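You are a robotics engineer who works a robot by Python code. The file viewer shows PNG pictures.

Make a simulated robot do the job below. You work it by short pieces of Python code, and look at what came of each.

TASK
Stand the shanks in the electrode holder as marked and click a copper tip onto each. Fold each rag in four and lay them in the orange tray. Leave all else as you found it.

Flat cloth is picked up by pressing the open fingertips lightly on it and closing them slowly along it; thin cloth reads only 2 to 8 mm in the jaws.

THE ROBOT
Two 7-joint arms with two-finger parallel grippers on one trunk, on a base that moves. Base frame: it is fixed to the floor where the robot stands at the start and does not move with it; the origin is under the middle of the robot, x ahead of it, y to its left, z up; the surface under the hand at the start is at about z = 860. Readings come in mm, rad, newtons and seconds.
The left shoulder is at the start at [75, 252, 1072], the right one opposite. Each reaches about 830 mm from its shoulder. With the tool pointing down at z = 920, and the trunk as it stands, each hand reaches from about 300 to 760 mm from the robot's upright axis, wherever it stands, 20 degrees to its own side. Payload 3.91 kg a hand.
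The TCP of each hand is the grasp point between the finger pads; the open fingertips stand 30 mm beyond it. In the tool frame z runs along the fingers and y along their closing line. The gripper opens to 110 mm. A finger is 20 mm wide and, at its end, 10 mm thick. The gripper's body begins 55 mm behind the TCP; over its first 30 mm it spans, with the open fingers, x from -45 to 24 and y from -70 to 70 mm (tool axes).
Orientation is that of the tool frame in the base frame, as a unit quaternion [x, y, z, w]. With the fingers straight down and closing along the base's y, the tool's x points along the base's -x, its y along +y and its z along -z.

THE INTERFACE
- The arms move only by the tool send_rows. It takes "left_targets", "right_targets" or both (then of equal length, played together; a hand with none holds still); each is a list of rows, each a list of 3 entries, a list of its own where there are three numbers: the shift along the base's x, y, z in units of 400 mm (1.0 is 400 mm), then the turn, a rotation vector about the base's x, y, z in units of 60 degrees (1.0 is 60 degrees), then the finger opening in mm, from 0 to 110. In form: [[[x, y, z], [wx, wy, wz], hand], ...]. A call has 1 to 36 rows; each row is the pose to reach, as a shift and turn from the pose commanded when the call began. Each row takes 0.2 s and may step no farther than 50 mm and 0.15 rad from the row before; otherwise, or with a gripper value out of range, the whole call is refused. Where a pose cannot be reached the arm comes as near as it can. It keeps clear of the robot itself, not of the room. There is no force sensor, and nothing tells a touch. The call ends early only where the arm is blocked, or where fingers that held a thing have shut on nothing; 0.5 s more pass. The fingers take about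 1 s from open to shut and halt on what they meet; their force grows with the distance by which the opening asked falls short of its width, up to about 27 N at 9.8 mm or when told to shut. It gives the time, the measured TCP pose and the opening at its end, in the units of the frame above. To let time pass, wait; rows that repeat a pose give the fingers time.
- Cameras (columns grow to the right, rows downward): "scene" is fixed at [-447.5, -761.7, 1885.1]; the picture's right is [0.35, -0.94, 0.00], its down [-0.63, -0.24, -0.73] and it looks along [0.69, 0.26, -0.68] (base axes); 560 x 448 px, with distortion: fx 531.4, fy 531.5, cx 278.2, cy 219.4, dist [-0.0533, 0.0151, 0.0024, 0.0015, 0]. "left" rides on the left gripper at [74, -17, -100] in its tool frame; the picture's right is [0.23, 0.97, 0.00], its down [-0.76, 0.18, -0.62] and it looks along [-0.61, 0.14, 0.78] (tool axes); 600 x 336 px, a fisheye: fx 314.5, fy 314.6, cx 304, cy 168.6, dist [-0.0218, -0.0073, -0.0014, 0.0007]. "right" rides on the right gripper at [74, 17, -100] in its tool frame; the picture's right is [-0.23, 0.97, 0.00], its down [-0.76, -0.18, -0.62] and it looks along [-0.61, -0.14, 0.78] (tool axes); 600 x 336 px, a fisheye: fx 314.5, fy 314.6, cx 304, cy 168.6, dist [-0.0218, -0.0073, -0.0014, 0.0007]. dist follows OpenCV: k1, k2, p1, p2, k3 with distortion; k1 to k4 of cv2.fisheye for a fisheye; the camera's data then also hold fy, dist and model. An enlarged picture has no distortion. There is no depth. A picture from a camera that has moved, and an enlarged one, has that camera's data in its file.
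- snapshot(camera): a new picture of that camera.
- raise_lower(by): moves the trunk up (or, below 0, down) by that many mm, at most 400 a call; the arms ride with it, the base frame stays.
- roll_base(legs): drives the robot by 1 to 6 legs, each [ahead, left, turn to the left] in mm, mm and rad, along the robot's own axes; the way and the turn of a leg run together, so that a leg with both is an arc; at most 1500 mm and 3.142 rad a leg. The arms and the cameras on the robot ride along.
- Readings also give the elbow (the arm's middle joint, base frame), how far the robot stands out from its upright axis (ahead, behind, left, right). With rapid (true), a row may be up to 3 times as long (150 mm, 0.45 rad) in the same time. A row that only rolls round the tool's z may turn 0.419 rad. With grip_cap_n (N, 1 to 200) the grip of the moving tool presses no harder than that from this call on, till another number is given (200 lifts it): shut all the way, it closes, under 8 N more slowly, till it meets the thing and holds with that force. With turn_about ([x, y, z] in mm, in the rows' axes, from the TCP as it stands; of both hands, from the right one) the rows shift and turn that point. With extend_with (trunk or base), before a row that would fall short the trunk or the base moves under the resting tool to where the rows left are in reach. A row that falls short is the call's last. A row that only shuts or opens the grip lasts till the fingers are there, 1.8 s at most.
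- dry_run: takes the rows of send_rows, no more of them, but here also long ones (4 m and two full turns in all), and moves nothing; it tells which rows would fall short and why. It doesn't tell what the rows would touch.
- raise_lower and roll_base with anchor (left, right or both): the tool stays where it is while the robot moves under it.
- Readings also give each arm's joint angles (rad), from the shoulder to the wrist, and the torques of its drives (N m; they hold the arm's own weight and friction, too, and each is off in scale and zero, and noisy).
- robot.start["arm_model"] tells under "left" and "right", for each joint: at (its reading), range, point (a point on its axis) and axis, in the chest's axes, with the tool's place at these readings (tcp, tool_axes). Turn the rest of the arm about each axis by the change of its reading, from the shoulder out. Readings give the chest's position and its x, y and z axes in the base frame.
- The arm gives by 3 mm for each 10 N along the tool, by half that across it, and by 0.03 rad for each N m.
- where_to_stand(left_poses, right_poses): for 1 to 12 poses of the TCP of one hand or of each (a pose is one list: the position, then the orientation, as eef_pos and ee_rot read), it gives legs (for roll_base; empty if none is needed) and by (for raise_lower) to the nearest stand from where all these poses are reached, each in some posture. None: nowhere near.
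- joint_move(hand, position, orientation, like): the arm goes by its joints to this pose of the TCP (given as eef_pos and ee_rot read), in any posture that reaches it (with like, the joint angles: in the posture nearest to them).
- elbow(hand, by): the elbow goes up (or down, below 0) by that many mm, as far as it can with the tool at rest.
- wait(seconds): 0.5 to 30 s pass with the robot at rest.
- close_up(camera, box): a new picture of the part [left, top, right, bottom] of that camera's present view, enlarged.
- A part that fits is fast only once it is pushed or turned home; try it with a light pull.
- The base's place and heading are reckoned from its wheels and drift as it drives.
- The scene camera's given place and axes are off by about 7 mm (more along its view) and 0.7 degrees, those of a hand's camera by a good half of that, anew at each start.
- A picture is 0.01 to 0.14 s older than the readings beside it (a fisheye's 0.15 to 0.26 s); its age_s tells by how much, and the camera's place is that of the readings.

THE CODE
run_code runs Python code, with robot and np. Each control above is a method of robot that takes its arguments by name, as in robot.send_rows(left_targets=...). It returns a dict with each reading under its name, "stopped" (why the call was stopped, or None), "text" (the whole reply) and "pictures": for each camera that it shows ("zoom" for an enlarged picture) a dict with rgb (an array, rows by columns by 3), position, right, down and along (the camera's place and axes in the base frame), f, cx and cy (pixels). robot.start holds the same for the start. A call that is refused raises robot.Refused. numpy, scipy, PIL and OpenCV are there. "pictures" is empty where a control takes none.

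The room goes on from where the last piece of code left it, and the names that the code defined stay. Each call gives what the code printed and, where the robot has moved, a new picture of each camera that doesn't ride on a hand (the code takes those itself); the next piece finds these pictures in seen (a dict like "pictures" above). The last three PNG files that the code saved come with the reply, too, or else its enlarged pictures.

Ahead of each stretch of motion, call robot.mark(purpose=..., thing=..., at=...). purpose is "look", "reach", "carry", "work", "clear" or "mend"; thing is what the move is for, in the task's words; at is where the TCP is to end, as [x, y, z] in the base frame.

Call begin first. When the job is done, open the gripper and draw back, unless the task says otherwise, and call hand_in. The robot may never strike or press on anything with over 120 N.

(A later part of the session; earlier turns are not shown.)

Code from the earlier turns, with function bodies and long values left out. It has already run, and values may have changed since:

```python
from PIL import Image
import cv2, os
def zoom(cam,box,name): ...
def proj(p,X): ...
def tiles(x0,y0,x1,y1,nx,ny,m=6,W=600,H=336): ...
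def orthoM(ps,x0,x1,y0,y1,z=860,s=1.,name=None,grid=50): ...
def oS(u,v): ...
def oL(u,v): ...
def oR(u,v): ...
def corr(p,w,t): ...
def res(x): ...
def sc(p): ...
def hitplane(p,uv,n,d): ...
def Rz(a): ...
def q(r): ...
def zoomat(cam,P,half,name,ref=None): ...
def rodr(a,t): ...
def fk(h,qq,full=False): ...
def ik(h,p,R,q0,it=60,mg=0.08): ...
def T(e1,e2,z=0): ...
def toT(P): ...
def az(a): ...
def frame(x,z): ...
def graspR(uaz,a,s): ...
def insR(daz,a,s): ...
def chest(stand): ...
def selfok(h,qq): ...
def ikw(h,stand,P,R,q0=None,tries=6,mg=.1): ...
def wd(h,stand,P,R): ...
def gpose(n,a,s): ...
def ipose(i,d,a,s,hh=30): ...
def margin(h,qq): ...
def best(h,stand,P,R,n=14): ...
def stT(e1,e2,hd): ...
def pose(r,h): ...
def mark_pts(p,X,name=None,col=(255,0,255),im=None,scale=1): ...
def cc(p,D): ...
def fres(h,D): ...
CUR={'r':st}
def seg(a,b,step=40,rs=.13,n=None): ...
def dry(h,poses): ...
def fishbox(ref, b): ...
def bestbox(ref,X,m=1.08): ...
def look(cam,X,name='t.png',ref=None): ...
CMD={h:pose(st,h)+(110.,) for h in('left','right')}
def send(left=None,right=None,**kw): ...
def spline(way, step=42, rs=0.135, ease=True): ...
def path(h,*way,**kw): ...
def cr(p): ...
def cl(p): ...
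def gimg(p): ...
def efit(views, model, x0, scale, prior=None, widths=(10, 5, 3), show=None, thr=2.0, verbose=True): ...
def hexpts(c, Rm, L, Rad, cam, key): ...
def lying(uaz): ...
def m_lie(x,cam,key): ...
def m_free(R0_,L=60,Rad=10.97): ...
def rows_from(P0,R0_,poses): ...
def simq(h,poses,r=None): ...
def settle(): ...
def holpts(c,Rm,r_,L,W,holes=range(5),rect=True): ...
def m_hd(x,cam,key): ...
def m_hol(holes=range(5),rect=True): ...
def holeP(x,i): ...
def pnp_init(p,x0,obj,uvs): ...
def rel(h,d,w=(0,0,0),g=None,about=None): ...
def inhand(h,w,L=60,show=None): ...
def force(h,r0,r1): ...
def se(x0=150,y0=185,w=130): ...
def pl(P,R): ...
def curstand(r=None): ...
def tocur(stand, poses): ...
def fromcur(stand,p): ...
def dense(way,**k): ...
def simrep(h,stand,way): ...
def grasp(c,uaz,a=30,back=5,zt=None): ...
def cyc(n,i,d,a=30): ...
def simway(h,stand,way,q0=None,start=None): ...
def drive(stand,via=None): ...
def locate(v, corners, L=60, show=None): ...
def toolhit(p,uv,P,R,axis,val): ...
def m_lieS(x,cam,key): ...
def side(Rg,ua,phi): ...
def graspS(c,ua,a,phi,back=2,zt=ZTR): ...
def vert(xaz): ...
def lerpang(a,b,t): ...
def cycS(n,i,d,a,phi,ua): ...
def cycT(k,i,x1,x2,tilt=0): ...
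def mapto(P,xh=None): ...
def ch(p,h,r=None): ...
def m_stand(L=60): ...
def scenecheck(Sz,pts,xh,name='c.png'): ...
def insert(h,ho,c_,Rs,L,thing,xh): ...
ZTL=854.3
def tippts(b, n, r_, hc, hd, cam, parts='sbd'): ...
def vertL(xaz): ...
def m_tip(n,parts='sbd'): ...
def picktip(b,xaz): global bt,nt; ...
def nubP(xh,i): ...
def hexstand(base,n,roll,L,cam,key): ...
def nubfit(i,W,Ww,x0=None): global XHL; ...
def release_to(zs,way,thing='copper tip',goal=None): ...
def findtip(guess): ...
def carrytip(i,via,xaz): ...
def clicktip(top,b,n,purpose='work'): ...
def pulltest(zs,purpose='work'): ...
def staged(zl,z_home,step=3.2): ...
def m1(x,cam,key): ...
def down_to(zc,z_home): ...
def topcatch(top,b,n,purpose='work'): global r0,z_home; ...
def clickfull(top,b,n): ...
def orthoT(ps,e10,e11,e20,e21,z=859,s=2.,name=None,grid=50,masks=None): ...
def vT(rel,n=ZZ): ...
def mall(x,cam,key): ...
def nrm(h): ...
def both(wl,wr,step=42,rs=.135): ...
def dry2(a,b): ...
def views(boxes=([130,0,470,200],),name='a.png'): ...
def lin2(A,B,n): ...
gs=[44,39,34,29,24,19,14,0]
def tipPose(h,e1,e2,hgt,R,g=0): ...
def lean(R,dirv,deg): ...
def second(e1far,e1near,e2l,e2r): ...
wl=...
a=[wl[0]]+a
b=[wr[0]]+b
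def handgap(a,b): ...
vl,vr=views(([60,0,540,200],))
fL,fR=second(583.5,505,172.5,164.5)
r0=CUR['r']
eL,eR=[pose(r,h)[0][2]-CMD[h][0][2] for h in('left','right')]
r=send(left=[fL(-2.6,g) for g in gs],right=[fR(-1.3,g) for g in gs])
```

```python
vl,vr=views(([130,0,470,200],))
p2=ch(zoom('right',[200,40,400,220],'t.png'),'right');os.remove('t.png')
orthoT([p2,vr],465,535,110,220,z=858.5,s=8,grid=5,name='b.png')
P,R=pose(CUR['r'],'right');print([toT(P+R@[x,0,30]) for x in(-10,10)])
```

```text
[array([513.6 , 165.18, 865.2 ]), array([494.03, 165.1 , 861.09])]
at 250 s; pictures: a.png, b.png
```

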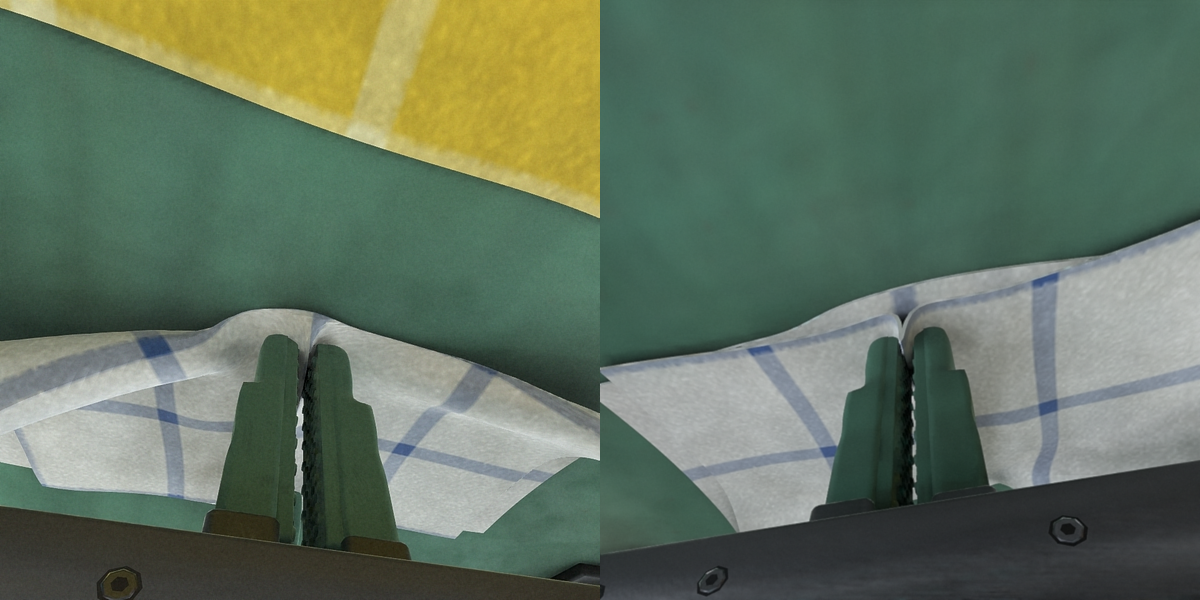

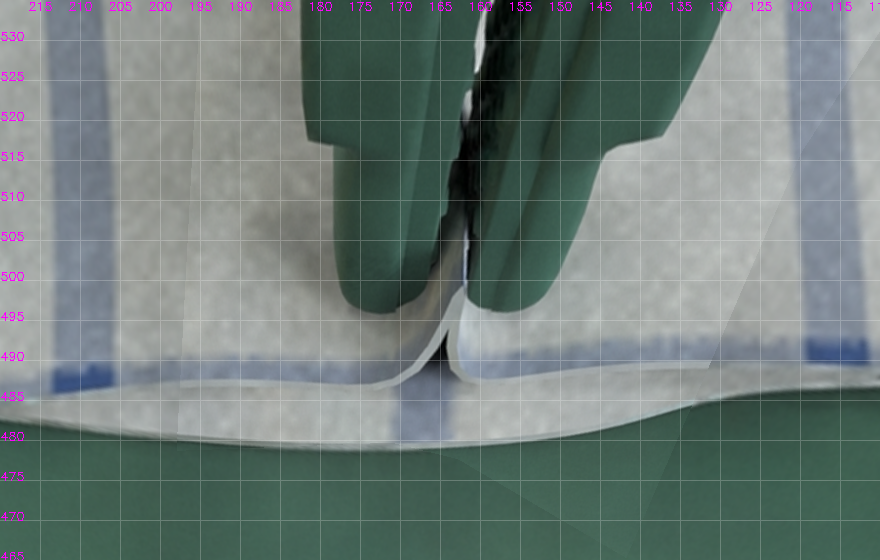

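```python
robot.mark(purpose='mend',thing='white rag',at=fR(0,44)[0].tolist())
og=[14,24,34,44]
fL2,fR2=second(590,493.5,172.5,166)
r=send(left=[fL(-1.6,g) for g in og]+[fL(7,44),fL2(7,42)],right=[fR(-.3,g) for g in og]+[fR(7,44),fR2(7,42)]);settle()
vl,vr=views(([130,0,470,200],))
Image.fromarray(np.hstack([orthoT([vl],540,640,100,245,z=858.5,s=4,grid=10),orthoT([vr],450,550,95,240,z=858.5,s=4,grid=10)])).save('b.png')
for h in('left','right'):P,R=pose(CUR['r'],h);print([toT(P+R@[x,0,30]) for x in(-10,10)])
```

```text
left at [616.7 -66.7 896.7] err [-0.6  0.8  0.3] [ 0.  0. -0.] open 40.7 q [ 2.28  0.06 -1.84  1.05 -1.12  1.56  0.96] elbow [563.1, 208.1, 1119.0]
right at [513.4 -30.8 899. ] err [-0.6  1.   0.6] [-0. -0.  0.] open 41.0 q [ 2.54  0.17 -1.96  1.87  1.67 -1.17  1.62] elbow [333.1, -264.1, 1197.1]
{"left joints allow a turn about the tool's z of": [4.014, -2.269], "right joints allow a turn about the tool's z of": [1.396, -4.538]}
[array([579.37, 173.12, 869.75]), array([598.87, 173.08, 865.33])]
[array([502.59, 166.71, 871.6 ]), array([483.02, 166.63, 867.49])]
at 257 s; pictures: scene, a.png, b.png
```

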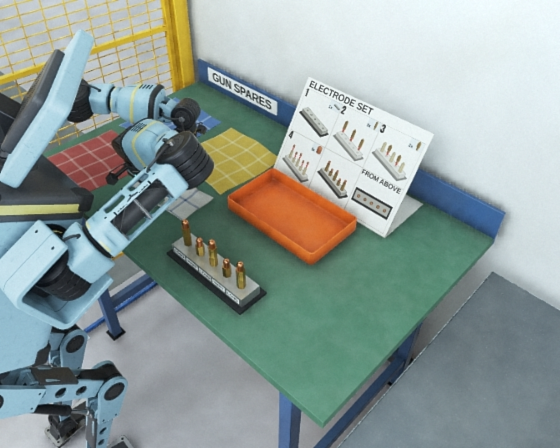

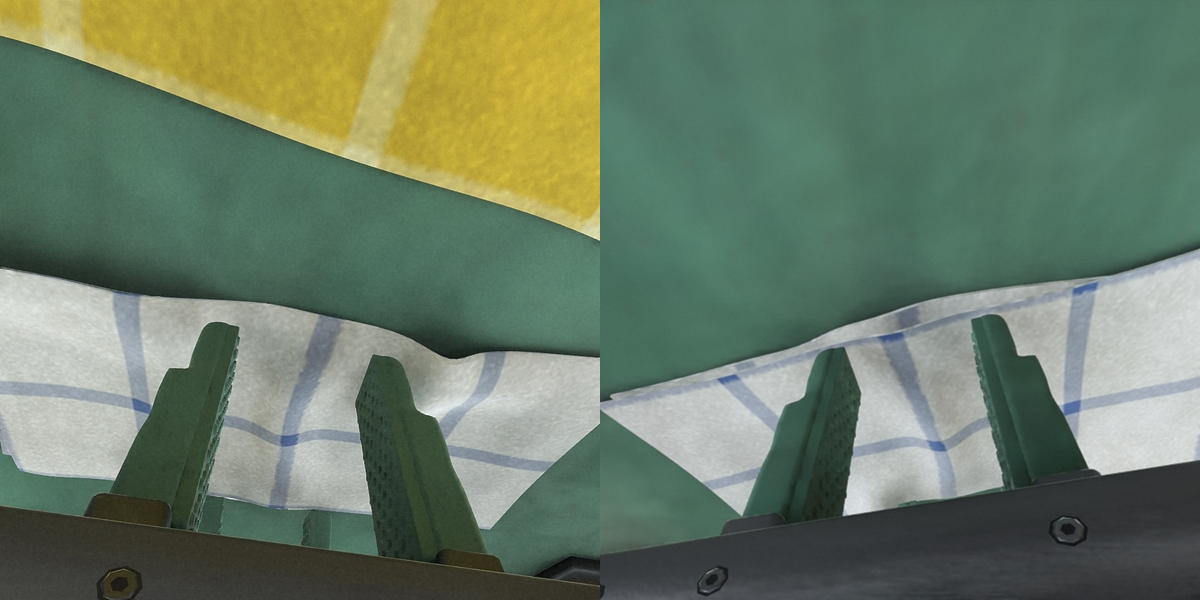

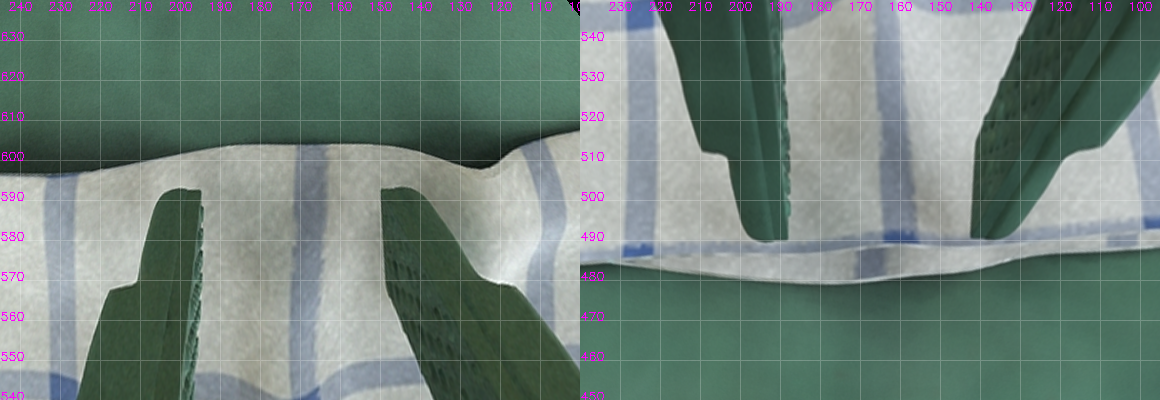

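```python
fL2,fR2=second(590.5,494,173.5,167)
robot.mark(purpose='mend',thing='white rag',at=fR2(0,44)[0].tolist())
g2=[36,31,26,21,15,0]
r=send(left=[fL2(2,36),fL2(-2.8,36)]+[fL2(-2.8,g) for g in g2],right=[fR2(2,36),fR2(-2.4,36)]+[fR2(-2.4,g) for g in g2]);settle();print(force('left',r0,r)[0],force('right',r0,r)[0])
views(([200,40,400,220],));
```

```text
left at [617.4 -66.7 888.9] err [-0.7  0.1  2.3] [-0.   -0.01 -0.  ] open 0.0 q [ 2.27  0.07 -1.85  1.06 -1.14  1.54  0.96] elbow [563.8, 209.1, 1115.0]
right at [514.  -30.  891.9] err [-0.8  1.   2.9] [ 0.   -0.01 -0.  ] open 3.2 q [ 2.52  0.17 -1.97  1.87  1.65 -1.16  1.63] elbow [336.2, -263.9, 1191.9]
{"left joints allow a turn about the tool's z of": [4.014, -2.269], "right joints allow a turn about the tool's z of": [1.396, -4.538]}
[-0.14 -0.23 -4.54] [ 0.56  1.25 -7.69]
at 265 s; pictures: scene, a.png
```

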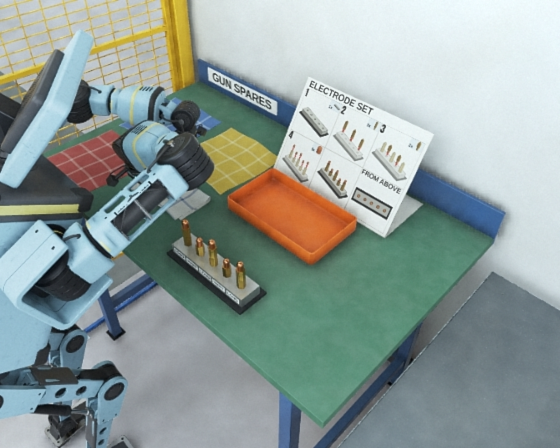

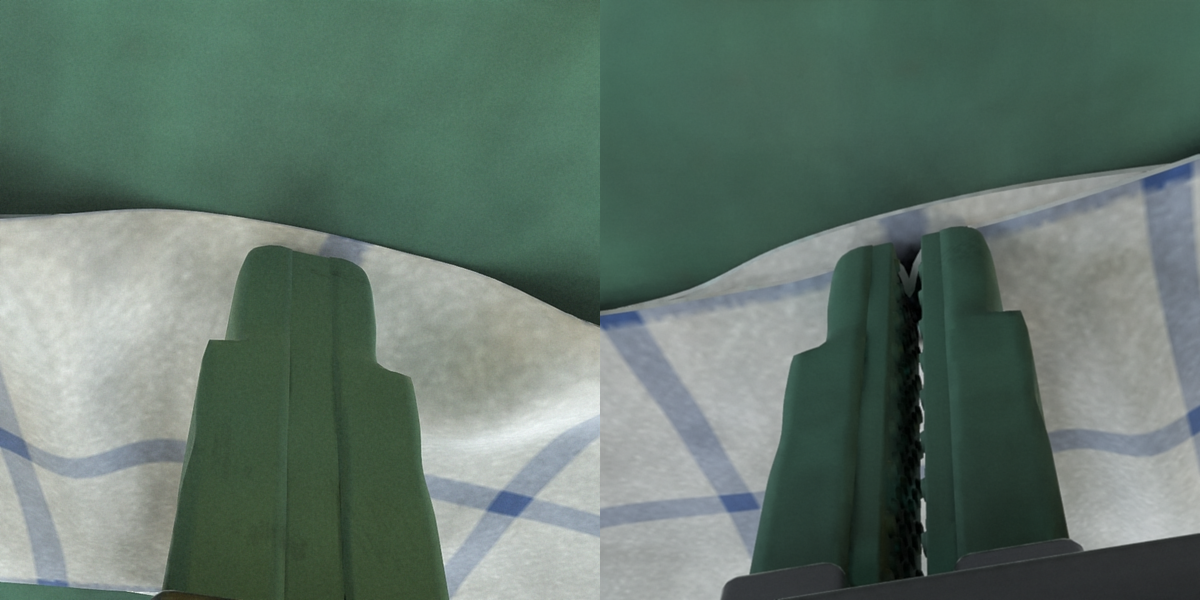

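```python
fL3,fR3=second(582,488.5,172.5,166)
robot.mark(purpose='mend',thing='white rag',at=fR3(0,44)[0].tolist())
r=send(left=[fL2(8,14),fL2(9,26),fL2(9,36),fL3(9,44),fL3(2,44),fL3(-6,44)],right=[fR2(-1,14),fR2(-1,26),fR2(-1,36),fR2(6,40),fR3(5,42),fR3(-6,42)]);print(force('left',r0,r)[0],force('right',r0,r)[0])
views(([200,40,400,220],),'b.png')
g3=[36,29,22,15,0]
r=send(left=[fL3(-6,g) for g in g3],right=[fR3(-6,g) for g in g3]);settle();print(force('left',r0,r)[0],force('right',r0,r)[0])
views(([200,40,400,220],));
```

```text
left at [608.9 -63.8 889.1] err [-1.   0.7  5.7] [-0. -0.  0.] open 44.6 q [ 2.28  0.08 -1.87  1.1  -1.12  1.52  0.98] elbow [565.2, 213.0, 1118.9]
right at [508.5 -29.4 891.1] err [-0.8  0.5  5.7] [-0.01 -0.01  0.  ] open 42.5 q [ 2.52  0.17 -1.97  1.89  1.64 -1.17  1.65] elbow [335.9, -264.9, 1192.1]
{"left joints allow a turn about the tool's z of": [4.014, -2.269], "right joints allow a turn about the tool's z of": [1.571, -4.538]}
[ -1.47  -0.07 -10.22] [  1.36   2.   -14.8 ]
left at [608.7 -64.8 889.1] err [-1.2 -0.3  5.7] [-0.01 -0.   -0.  ] open 7.9 q [ 2.28  0.08 -1.87  1.11 -1.12  1.52  0.98] elbow [565.2, 213.0, 1118.9]
right at [507.8 -29.2 890.8] err [-1.5  0.7  5.4] [-0.01 -0.    0.  ] open 6.5 q [ 2.52  0.17 -1.97  1.89  1.64 -1.17  1.65] elbow [335.9, -264.9, 1192.1]
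{"left joints allow a turn about the tool's z of": [4.014, -2.269], "right joints allow a turn about the tool's z of": [1.571, -4.538]}
[ -0.12   2.61 -10.07] [  0.46   1.34 -13.04]
at 274 s; pictures: scene, b.png, a.png
```

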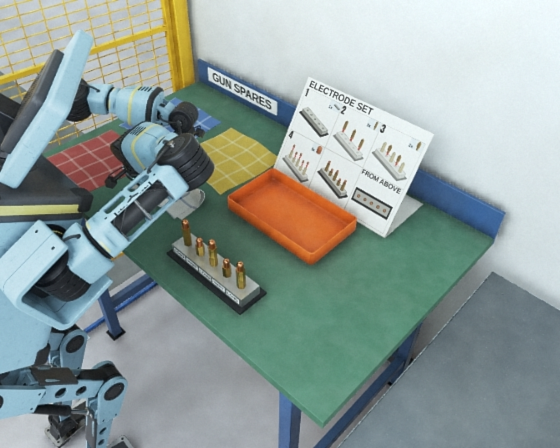

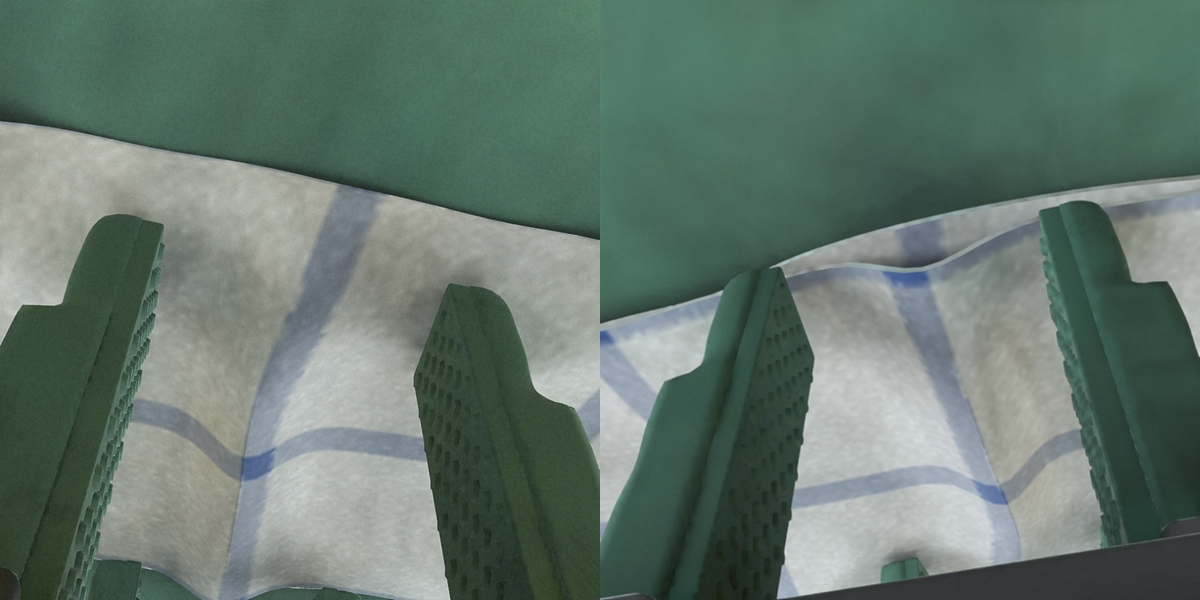

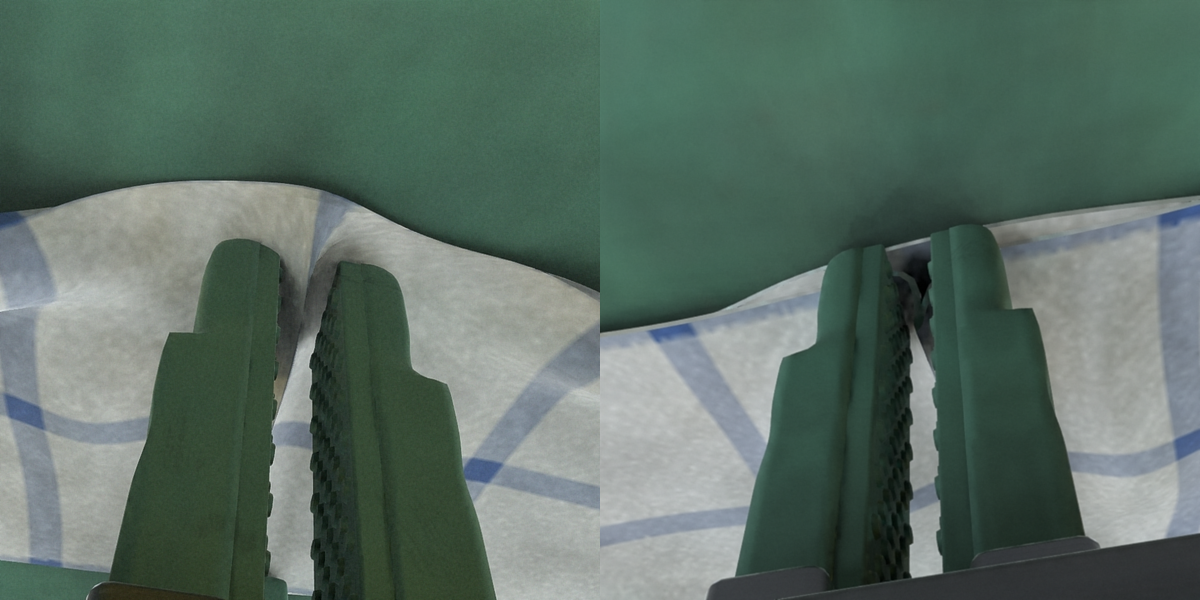

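```python
views(([255,85,345,175],));views(([130,0,470,200],),'b.png');zoom('scene',[150,165,240,237],'c.png');
```

```text
at 274 s; pictures: a.png, b.png, c.png
```

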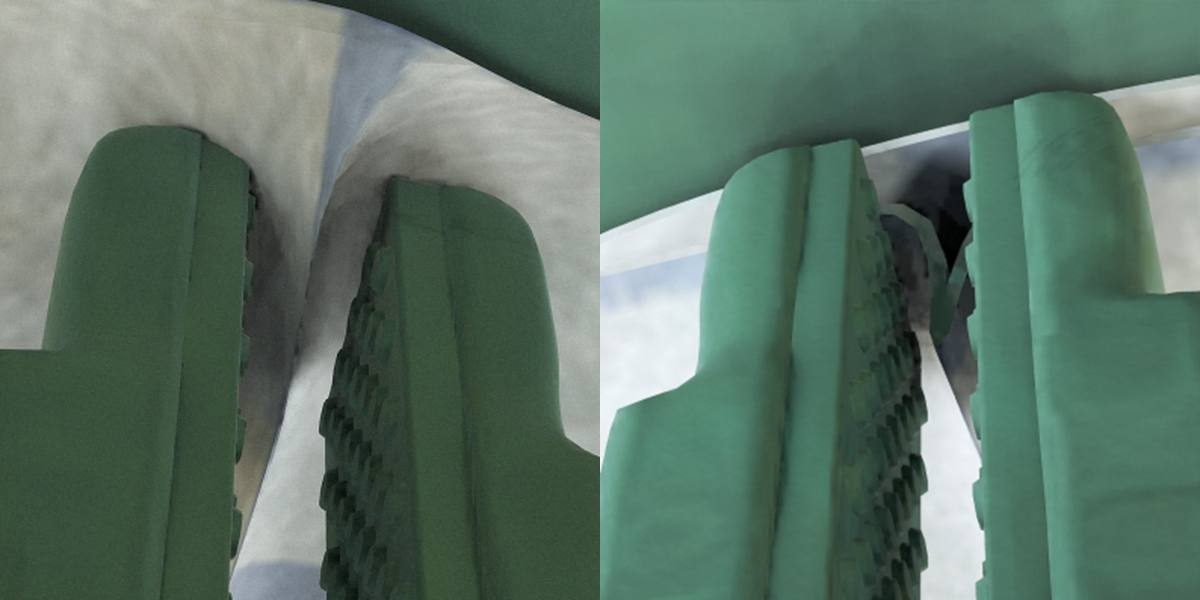

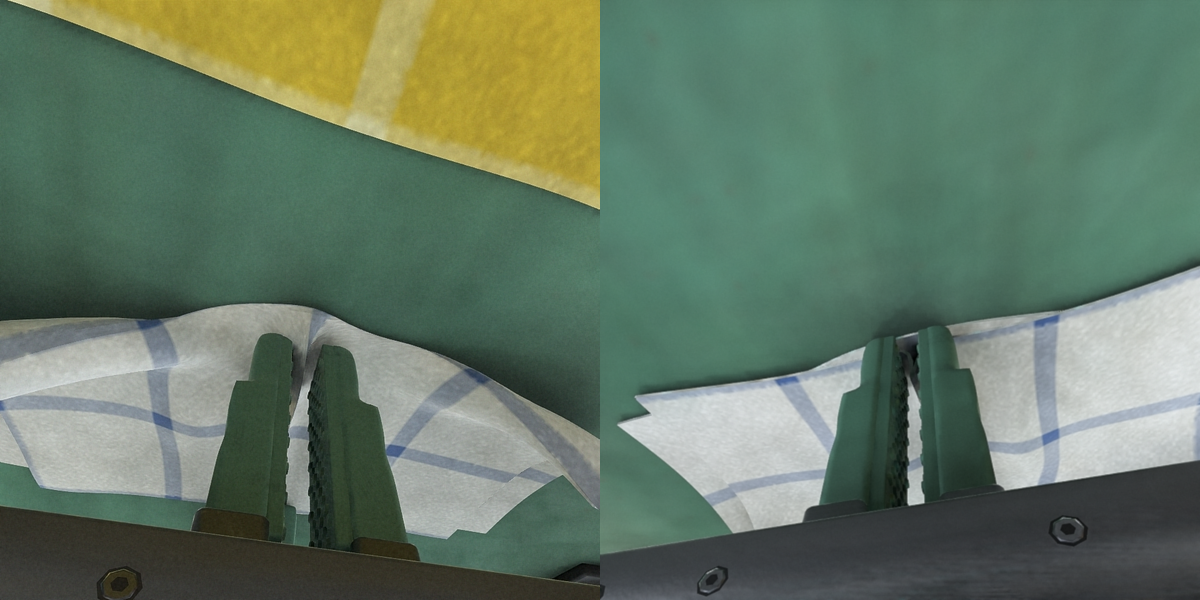

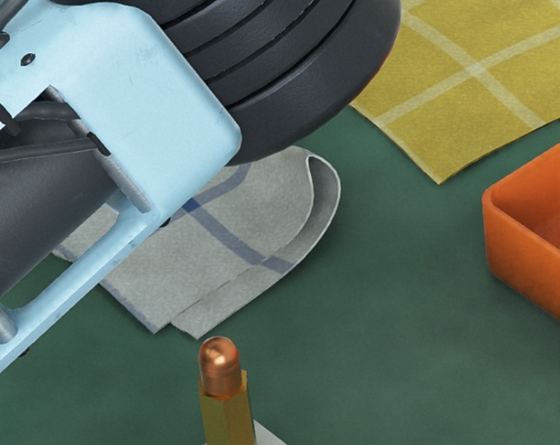

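```python
import inspect
a=robot.snapshot(camera='scene')['pictures']['scene']
Image.fromarray(a['rgb']).resize((1120,896),Image.LANCZOS).save('s.png')
vl,vr=views(([100,0,500,260],),'a.png')
c=proj(sc(a),T(540,172,860));print(c)
p=zoom('scene',[int(c[0]-70),int(c[1]-56),int(c[0]+70),int(c[1]+56)],'b.png')
```

```text
[169.65 191.78]
at 274 s; pictures: s.png, a.png, b.png
```

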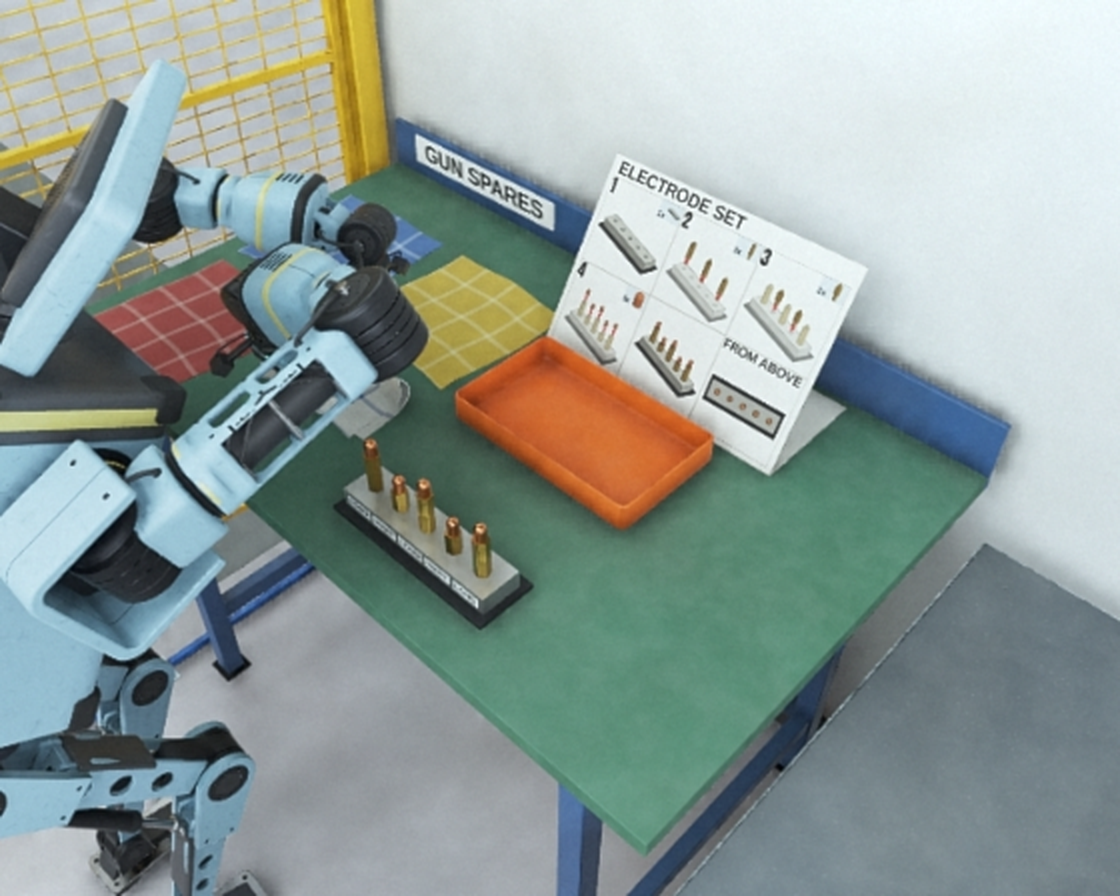

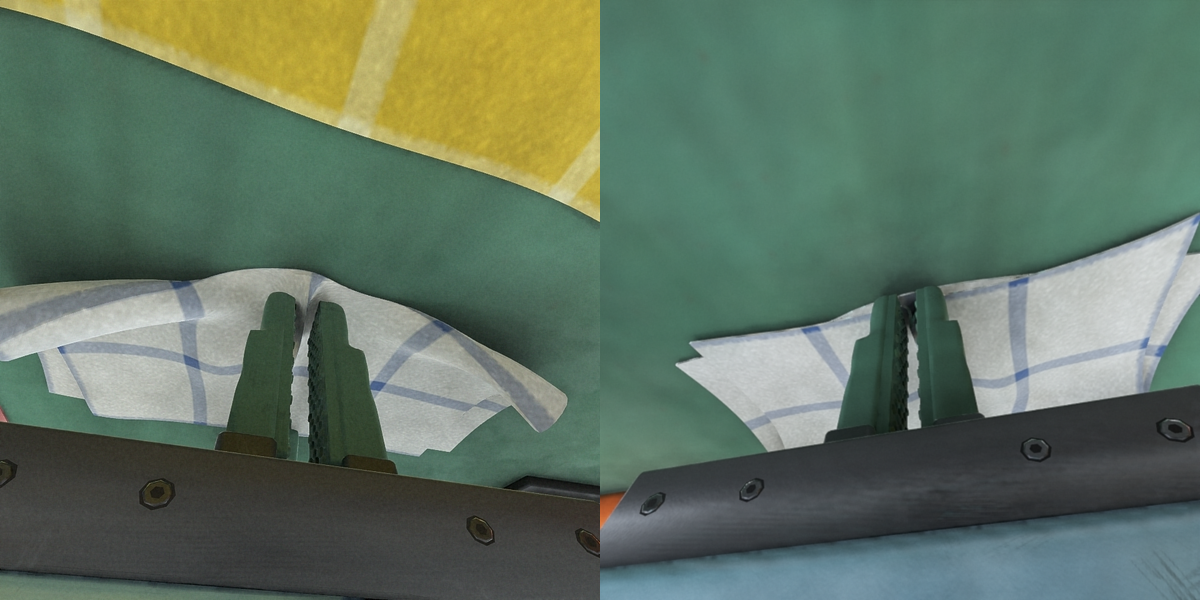

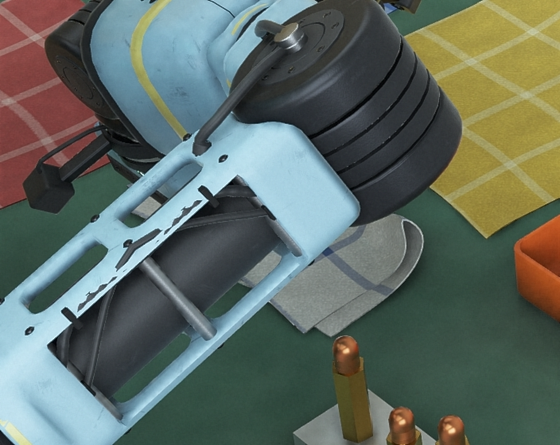

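```python
robot.mark(purpose='work',thing='white rag',at=[float(x) for x in fL3(35,0)[0]])
a,b=both([fL3(35,0)],[fR3(35,0)],step=11)
r=send(left=a,right=b);settle()
vl,vr=views(([70,0,540,300],),'a.png')
p=zoom('scene',[int(c[0]-70),int(c[1]-56),int(c[0]+70),int(c[1]+56)],'b.png')
```

```text
left at [609.3 -63.9 925.1] err [-0.6  0.6  0.7] [-0.01 -0.   -0.  ] open 2.2 q [ 2.34  0.08 -1.83  1.11 -1.09  1.58  0.98] elbow [562.9, 215.0, 1136.9]
right at [508.4 -29.4 927.2] err [-0.9  0.5  0.8] [-0. -0.  0.] open 2.2 q [ 2.58  0.19 -1.92  1.88  1.72 -1.22  1.61] elbow [325.0, -266.9, 1210.0]
{"left joints allow a turn about the tool's z of": [4.014, -2.269], "right joints allow a turn about the tool's z of": [1.571, -4.538]}
at 276 s; pictures: scene, a.png, b.png
```

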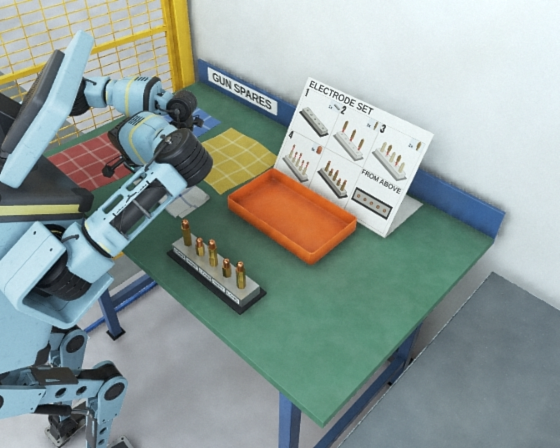

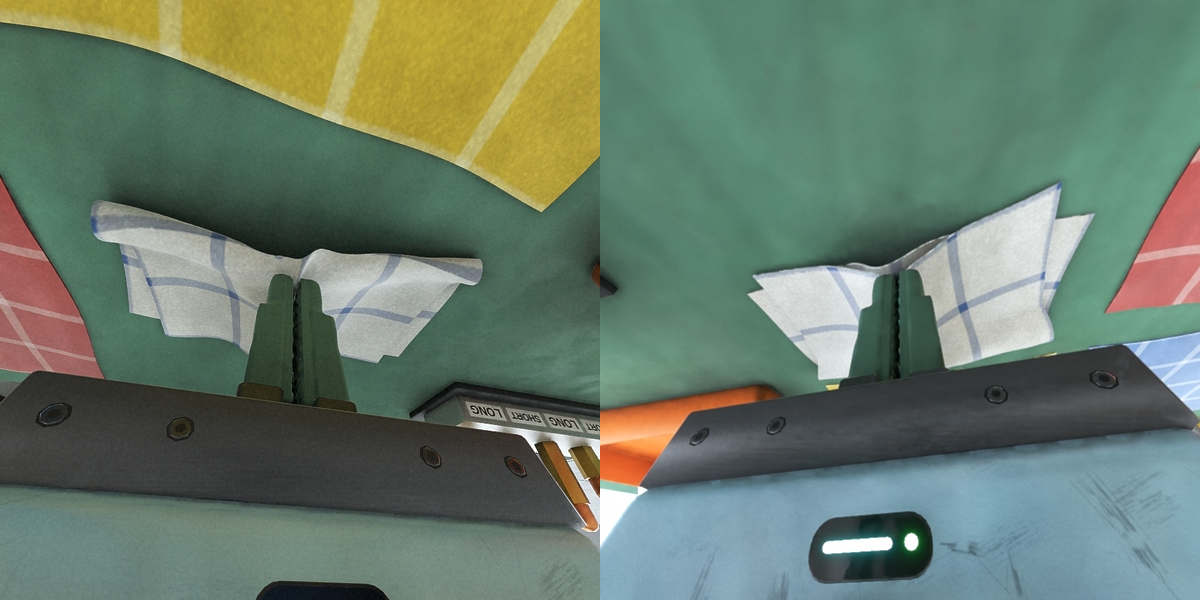

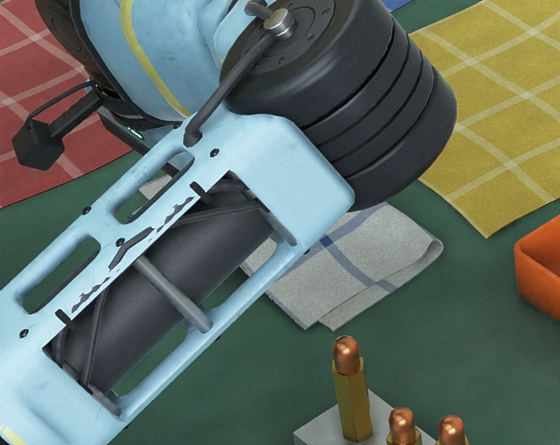

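```python
vl,vr=views(([230,60,370,200],),'a.png')
V=views(([70,0,540,300],),'t2.png');os.remove('t2.png')
ims=[]
for p in V:
    im=p['rgb'].copy()
    for (A,B) in [((480,48),(480,297)),((603,48),(603,297)),((480,48),(603,48)),((480,297),(603,297))]:
        off=0 if p is V[0] else -7
        u=proj(p,T(A[0],A[1]+off,857));v=proj(p,T(B[0],B[1]+off,857))
        cv2.line(im,tuple(int(x) for x in u),tuple(int(x) for x in v),(255,0,0),1)
    ims.append(im)
Image.fromarray(np.hstack(ims)).save('b.png')
```

```text
at 276 s; pictures: a.png, b.png
```

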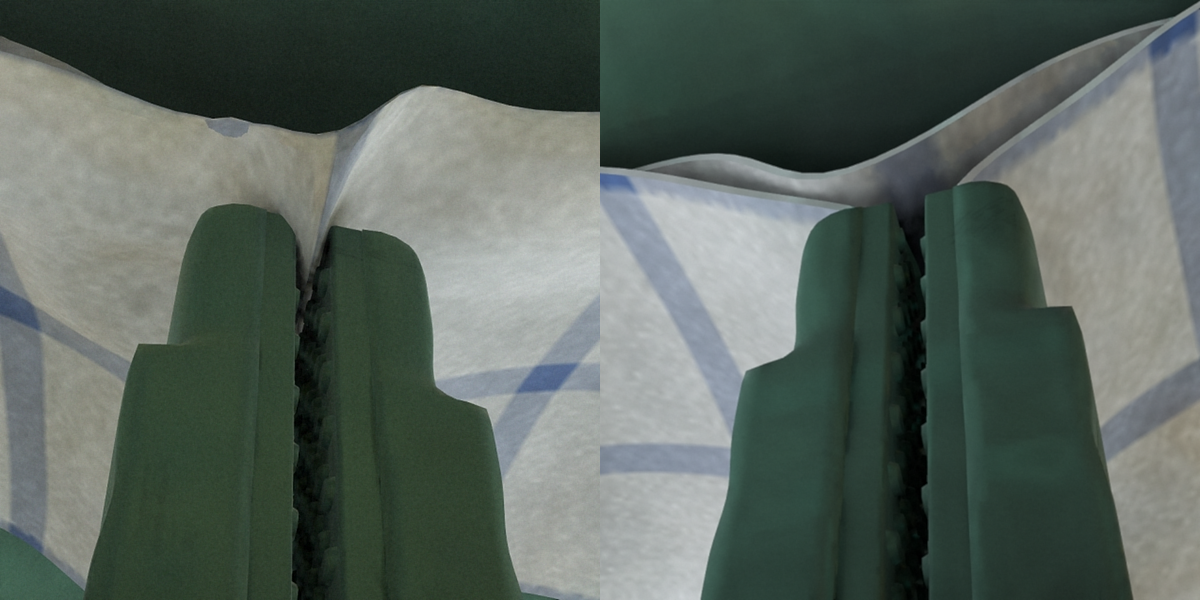

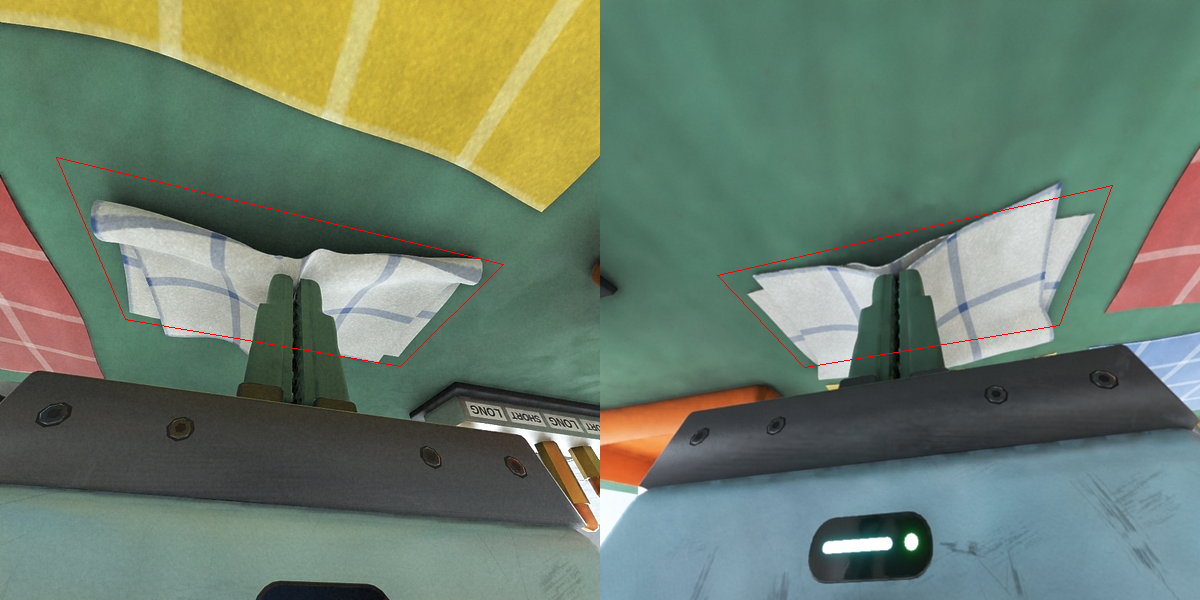

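```python
robot.mark(purpose='work',thing='white rag',at=[float(x) for x in fL3(85,0)[0]])
a,b=both([fL3(85,0)],[fR3(85,0)],step=14)
r=send(left=a,right=b);settle()
vl,vr=views(([130,0,470,260],),'a.png')
p=zoom('scene',[int(c[0]-70),int(c[1]-56),int(c[0]+70),int(c[1]+56)],'b.png')
```

```text
left at [608.9 -63.9 974.8] err [-1.   0.6  0.4] [-0.01 -0.   -0.  ] open 2.2 q [ 2.41  0.07 -1.79  1.07 -1.05  1.66  0.98] elbow [556.0, 215.0, 1160.9]
right at [508.  -28.7 977.2] err [-1.3  1.2  0.8] [-0. -0. -0.] open 2.2 q [ 2.65  0.21 -1.85  1.85  1.83 -1.29  1.54] elbow [312.0, -266.9, 1234.0]
{"left joints allow a turn about the tool's z of": [4.014, -2.269], "right joints allow a turn about the tool's z of": [1.571, -4.538]}
at 278 s; pictures: scene, a.png, b.png
```

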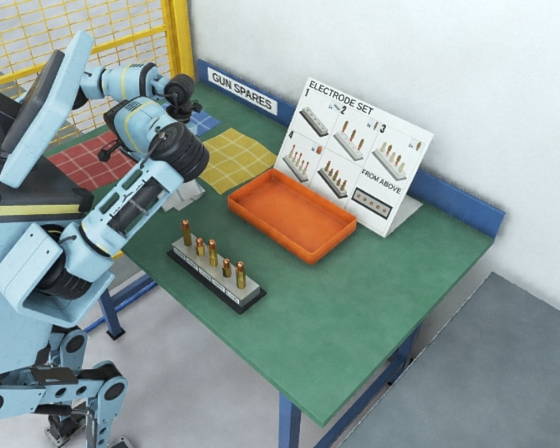

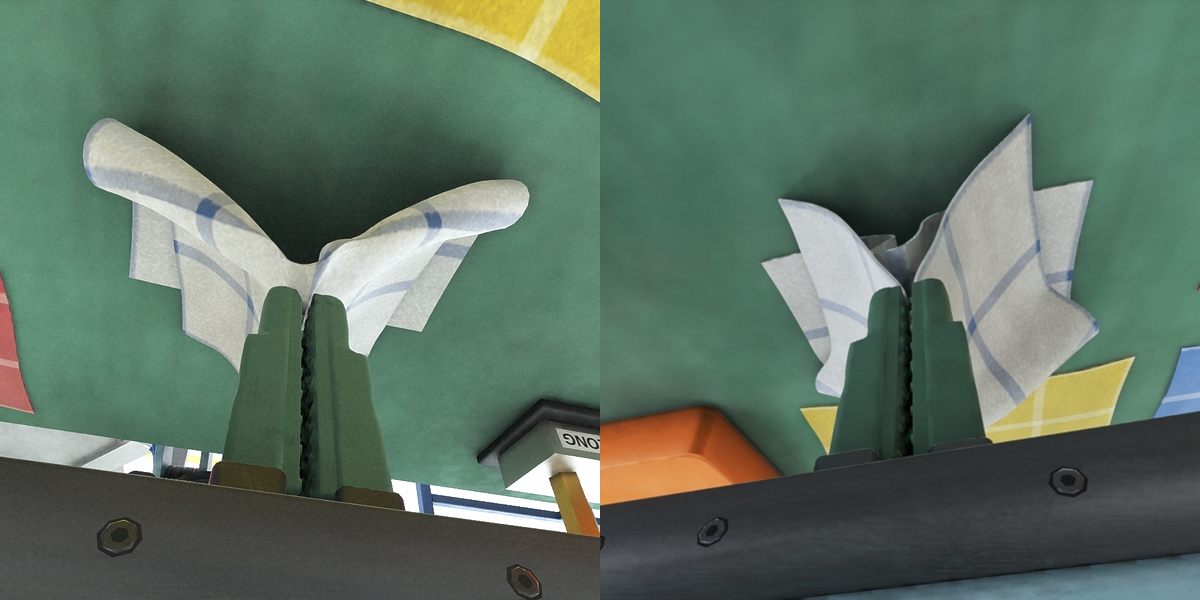

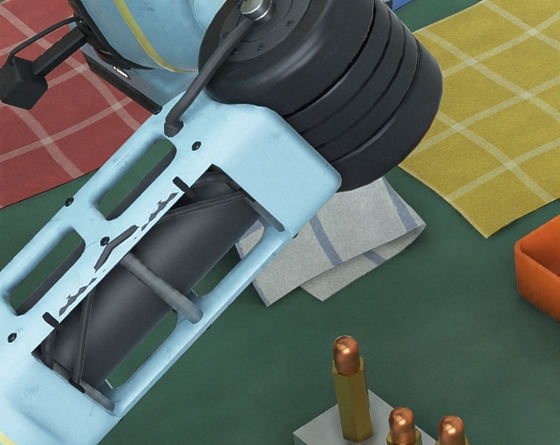

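```python
robot.mark(purpose='work',thing='white rag',at=[float(x) for x in fL3(165,0)[0]])
a,b=both([fL3(165,0)],[fR3(165,0)],step=17)
r=send(left=a,right=b);settle()
vl,vr=views(([170,10,430,250],),'a.png')
p=zoom('scene',[int(c[0]-70),int(c[1]-66),int(c[0]+70),int(c[1]+46)],'b.png')
```

```text
left at [ 609.1  -64.  1054.8] err [-0.8  0.5  0.4] [ 0. -0. -0.] open 2.2 q [ 2.51  0.02 -1.74  0.92 -0.99  1.82  0.94] elbow [538.1, 204.1, 1195.1]
right at [ 508.9  -29.  1056.7] err [-0.4  0.9  0.3] [-0. -0. -0.] open 2.2 q [ 2.65  0.23 -1.65  1.75  1.88 -1.52  1.48] elbow [305.0, -271.9, 1238.9]
{"left joints allow a turn about the tool's z of": [4.014, -2.269], "right joints allow a turn about the tool's z of": [1.571, -4.538]}
at 280 s; pictures: scene, a.png, b.png
```

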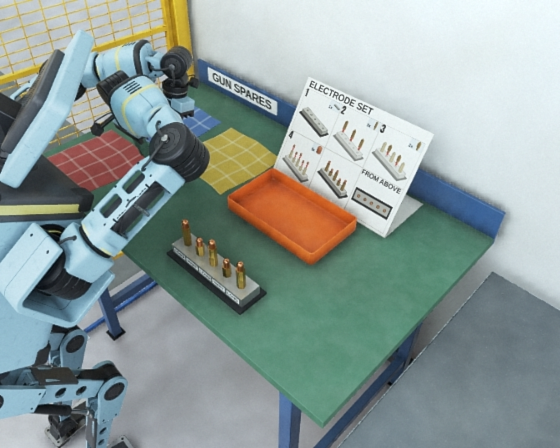

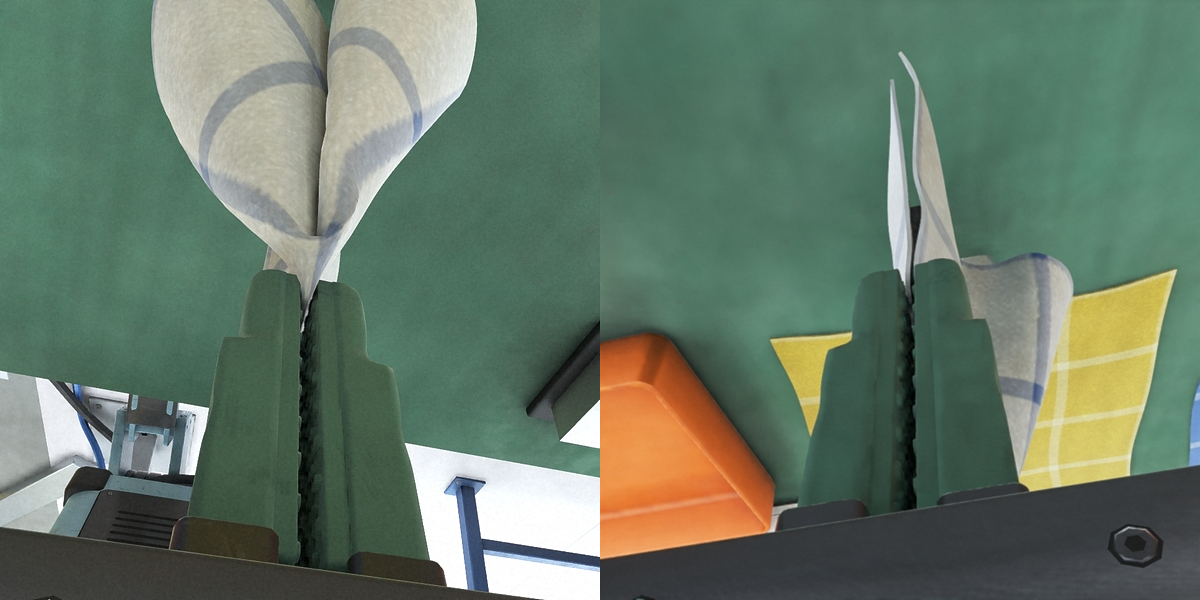

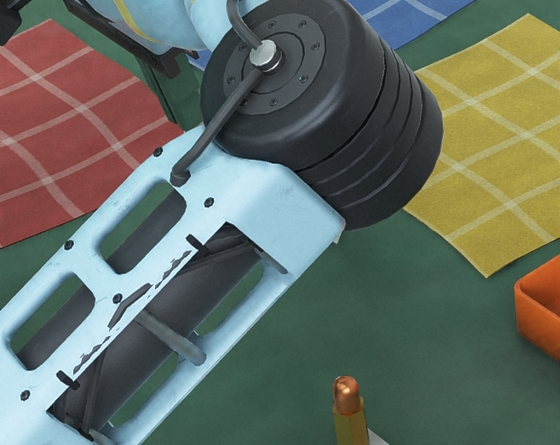

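```python
L=robot.snapshot(camera='left')['pictures']['left'];R_=robot.snapshot(camera='right')['pictures']['right']
Image.fromarray(np.vstack([L['rgb'],R_['rgb']])).resize((1200,1344),Image.LANCZOS).save('a.png')
vl,vr=views(([200,0,400,140],),'b.png')
print(toT(vl['position']),toT(vr['position']))
```

```text
[ 676.38  185.26 1126.78] [ 391.68  182.8  1137.71]
at 280 s; pictures: a.png, b.png
```

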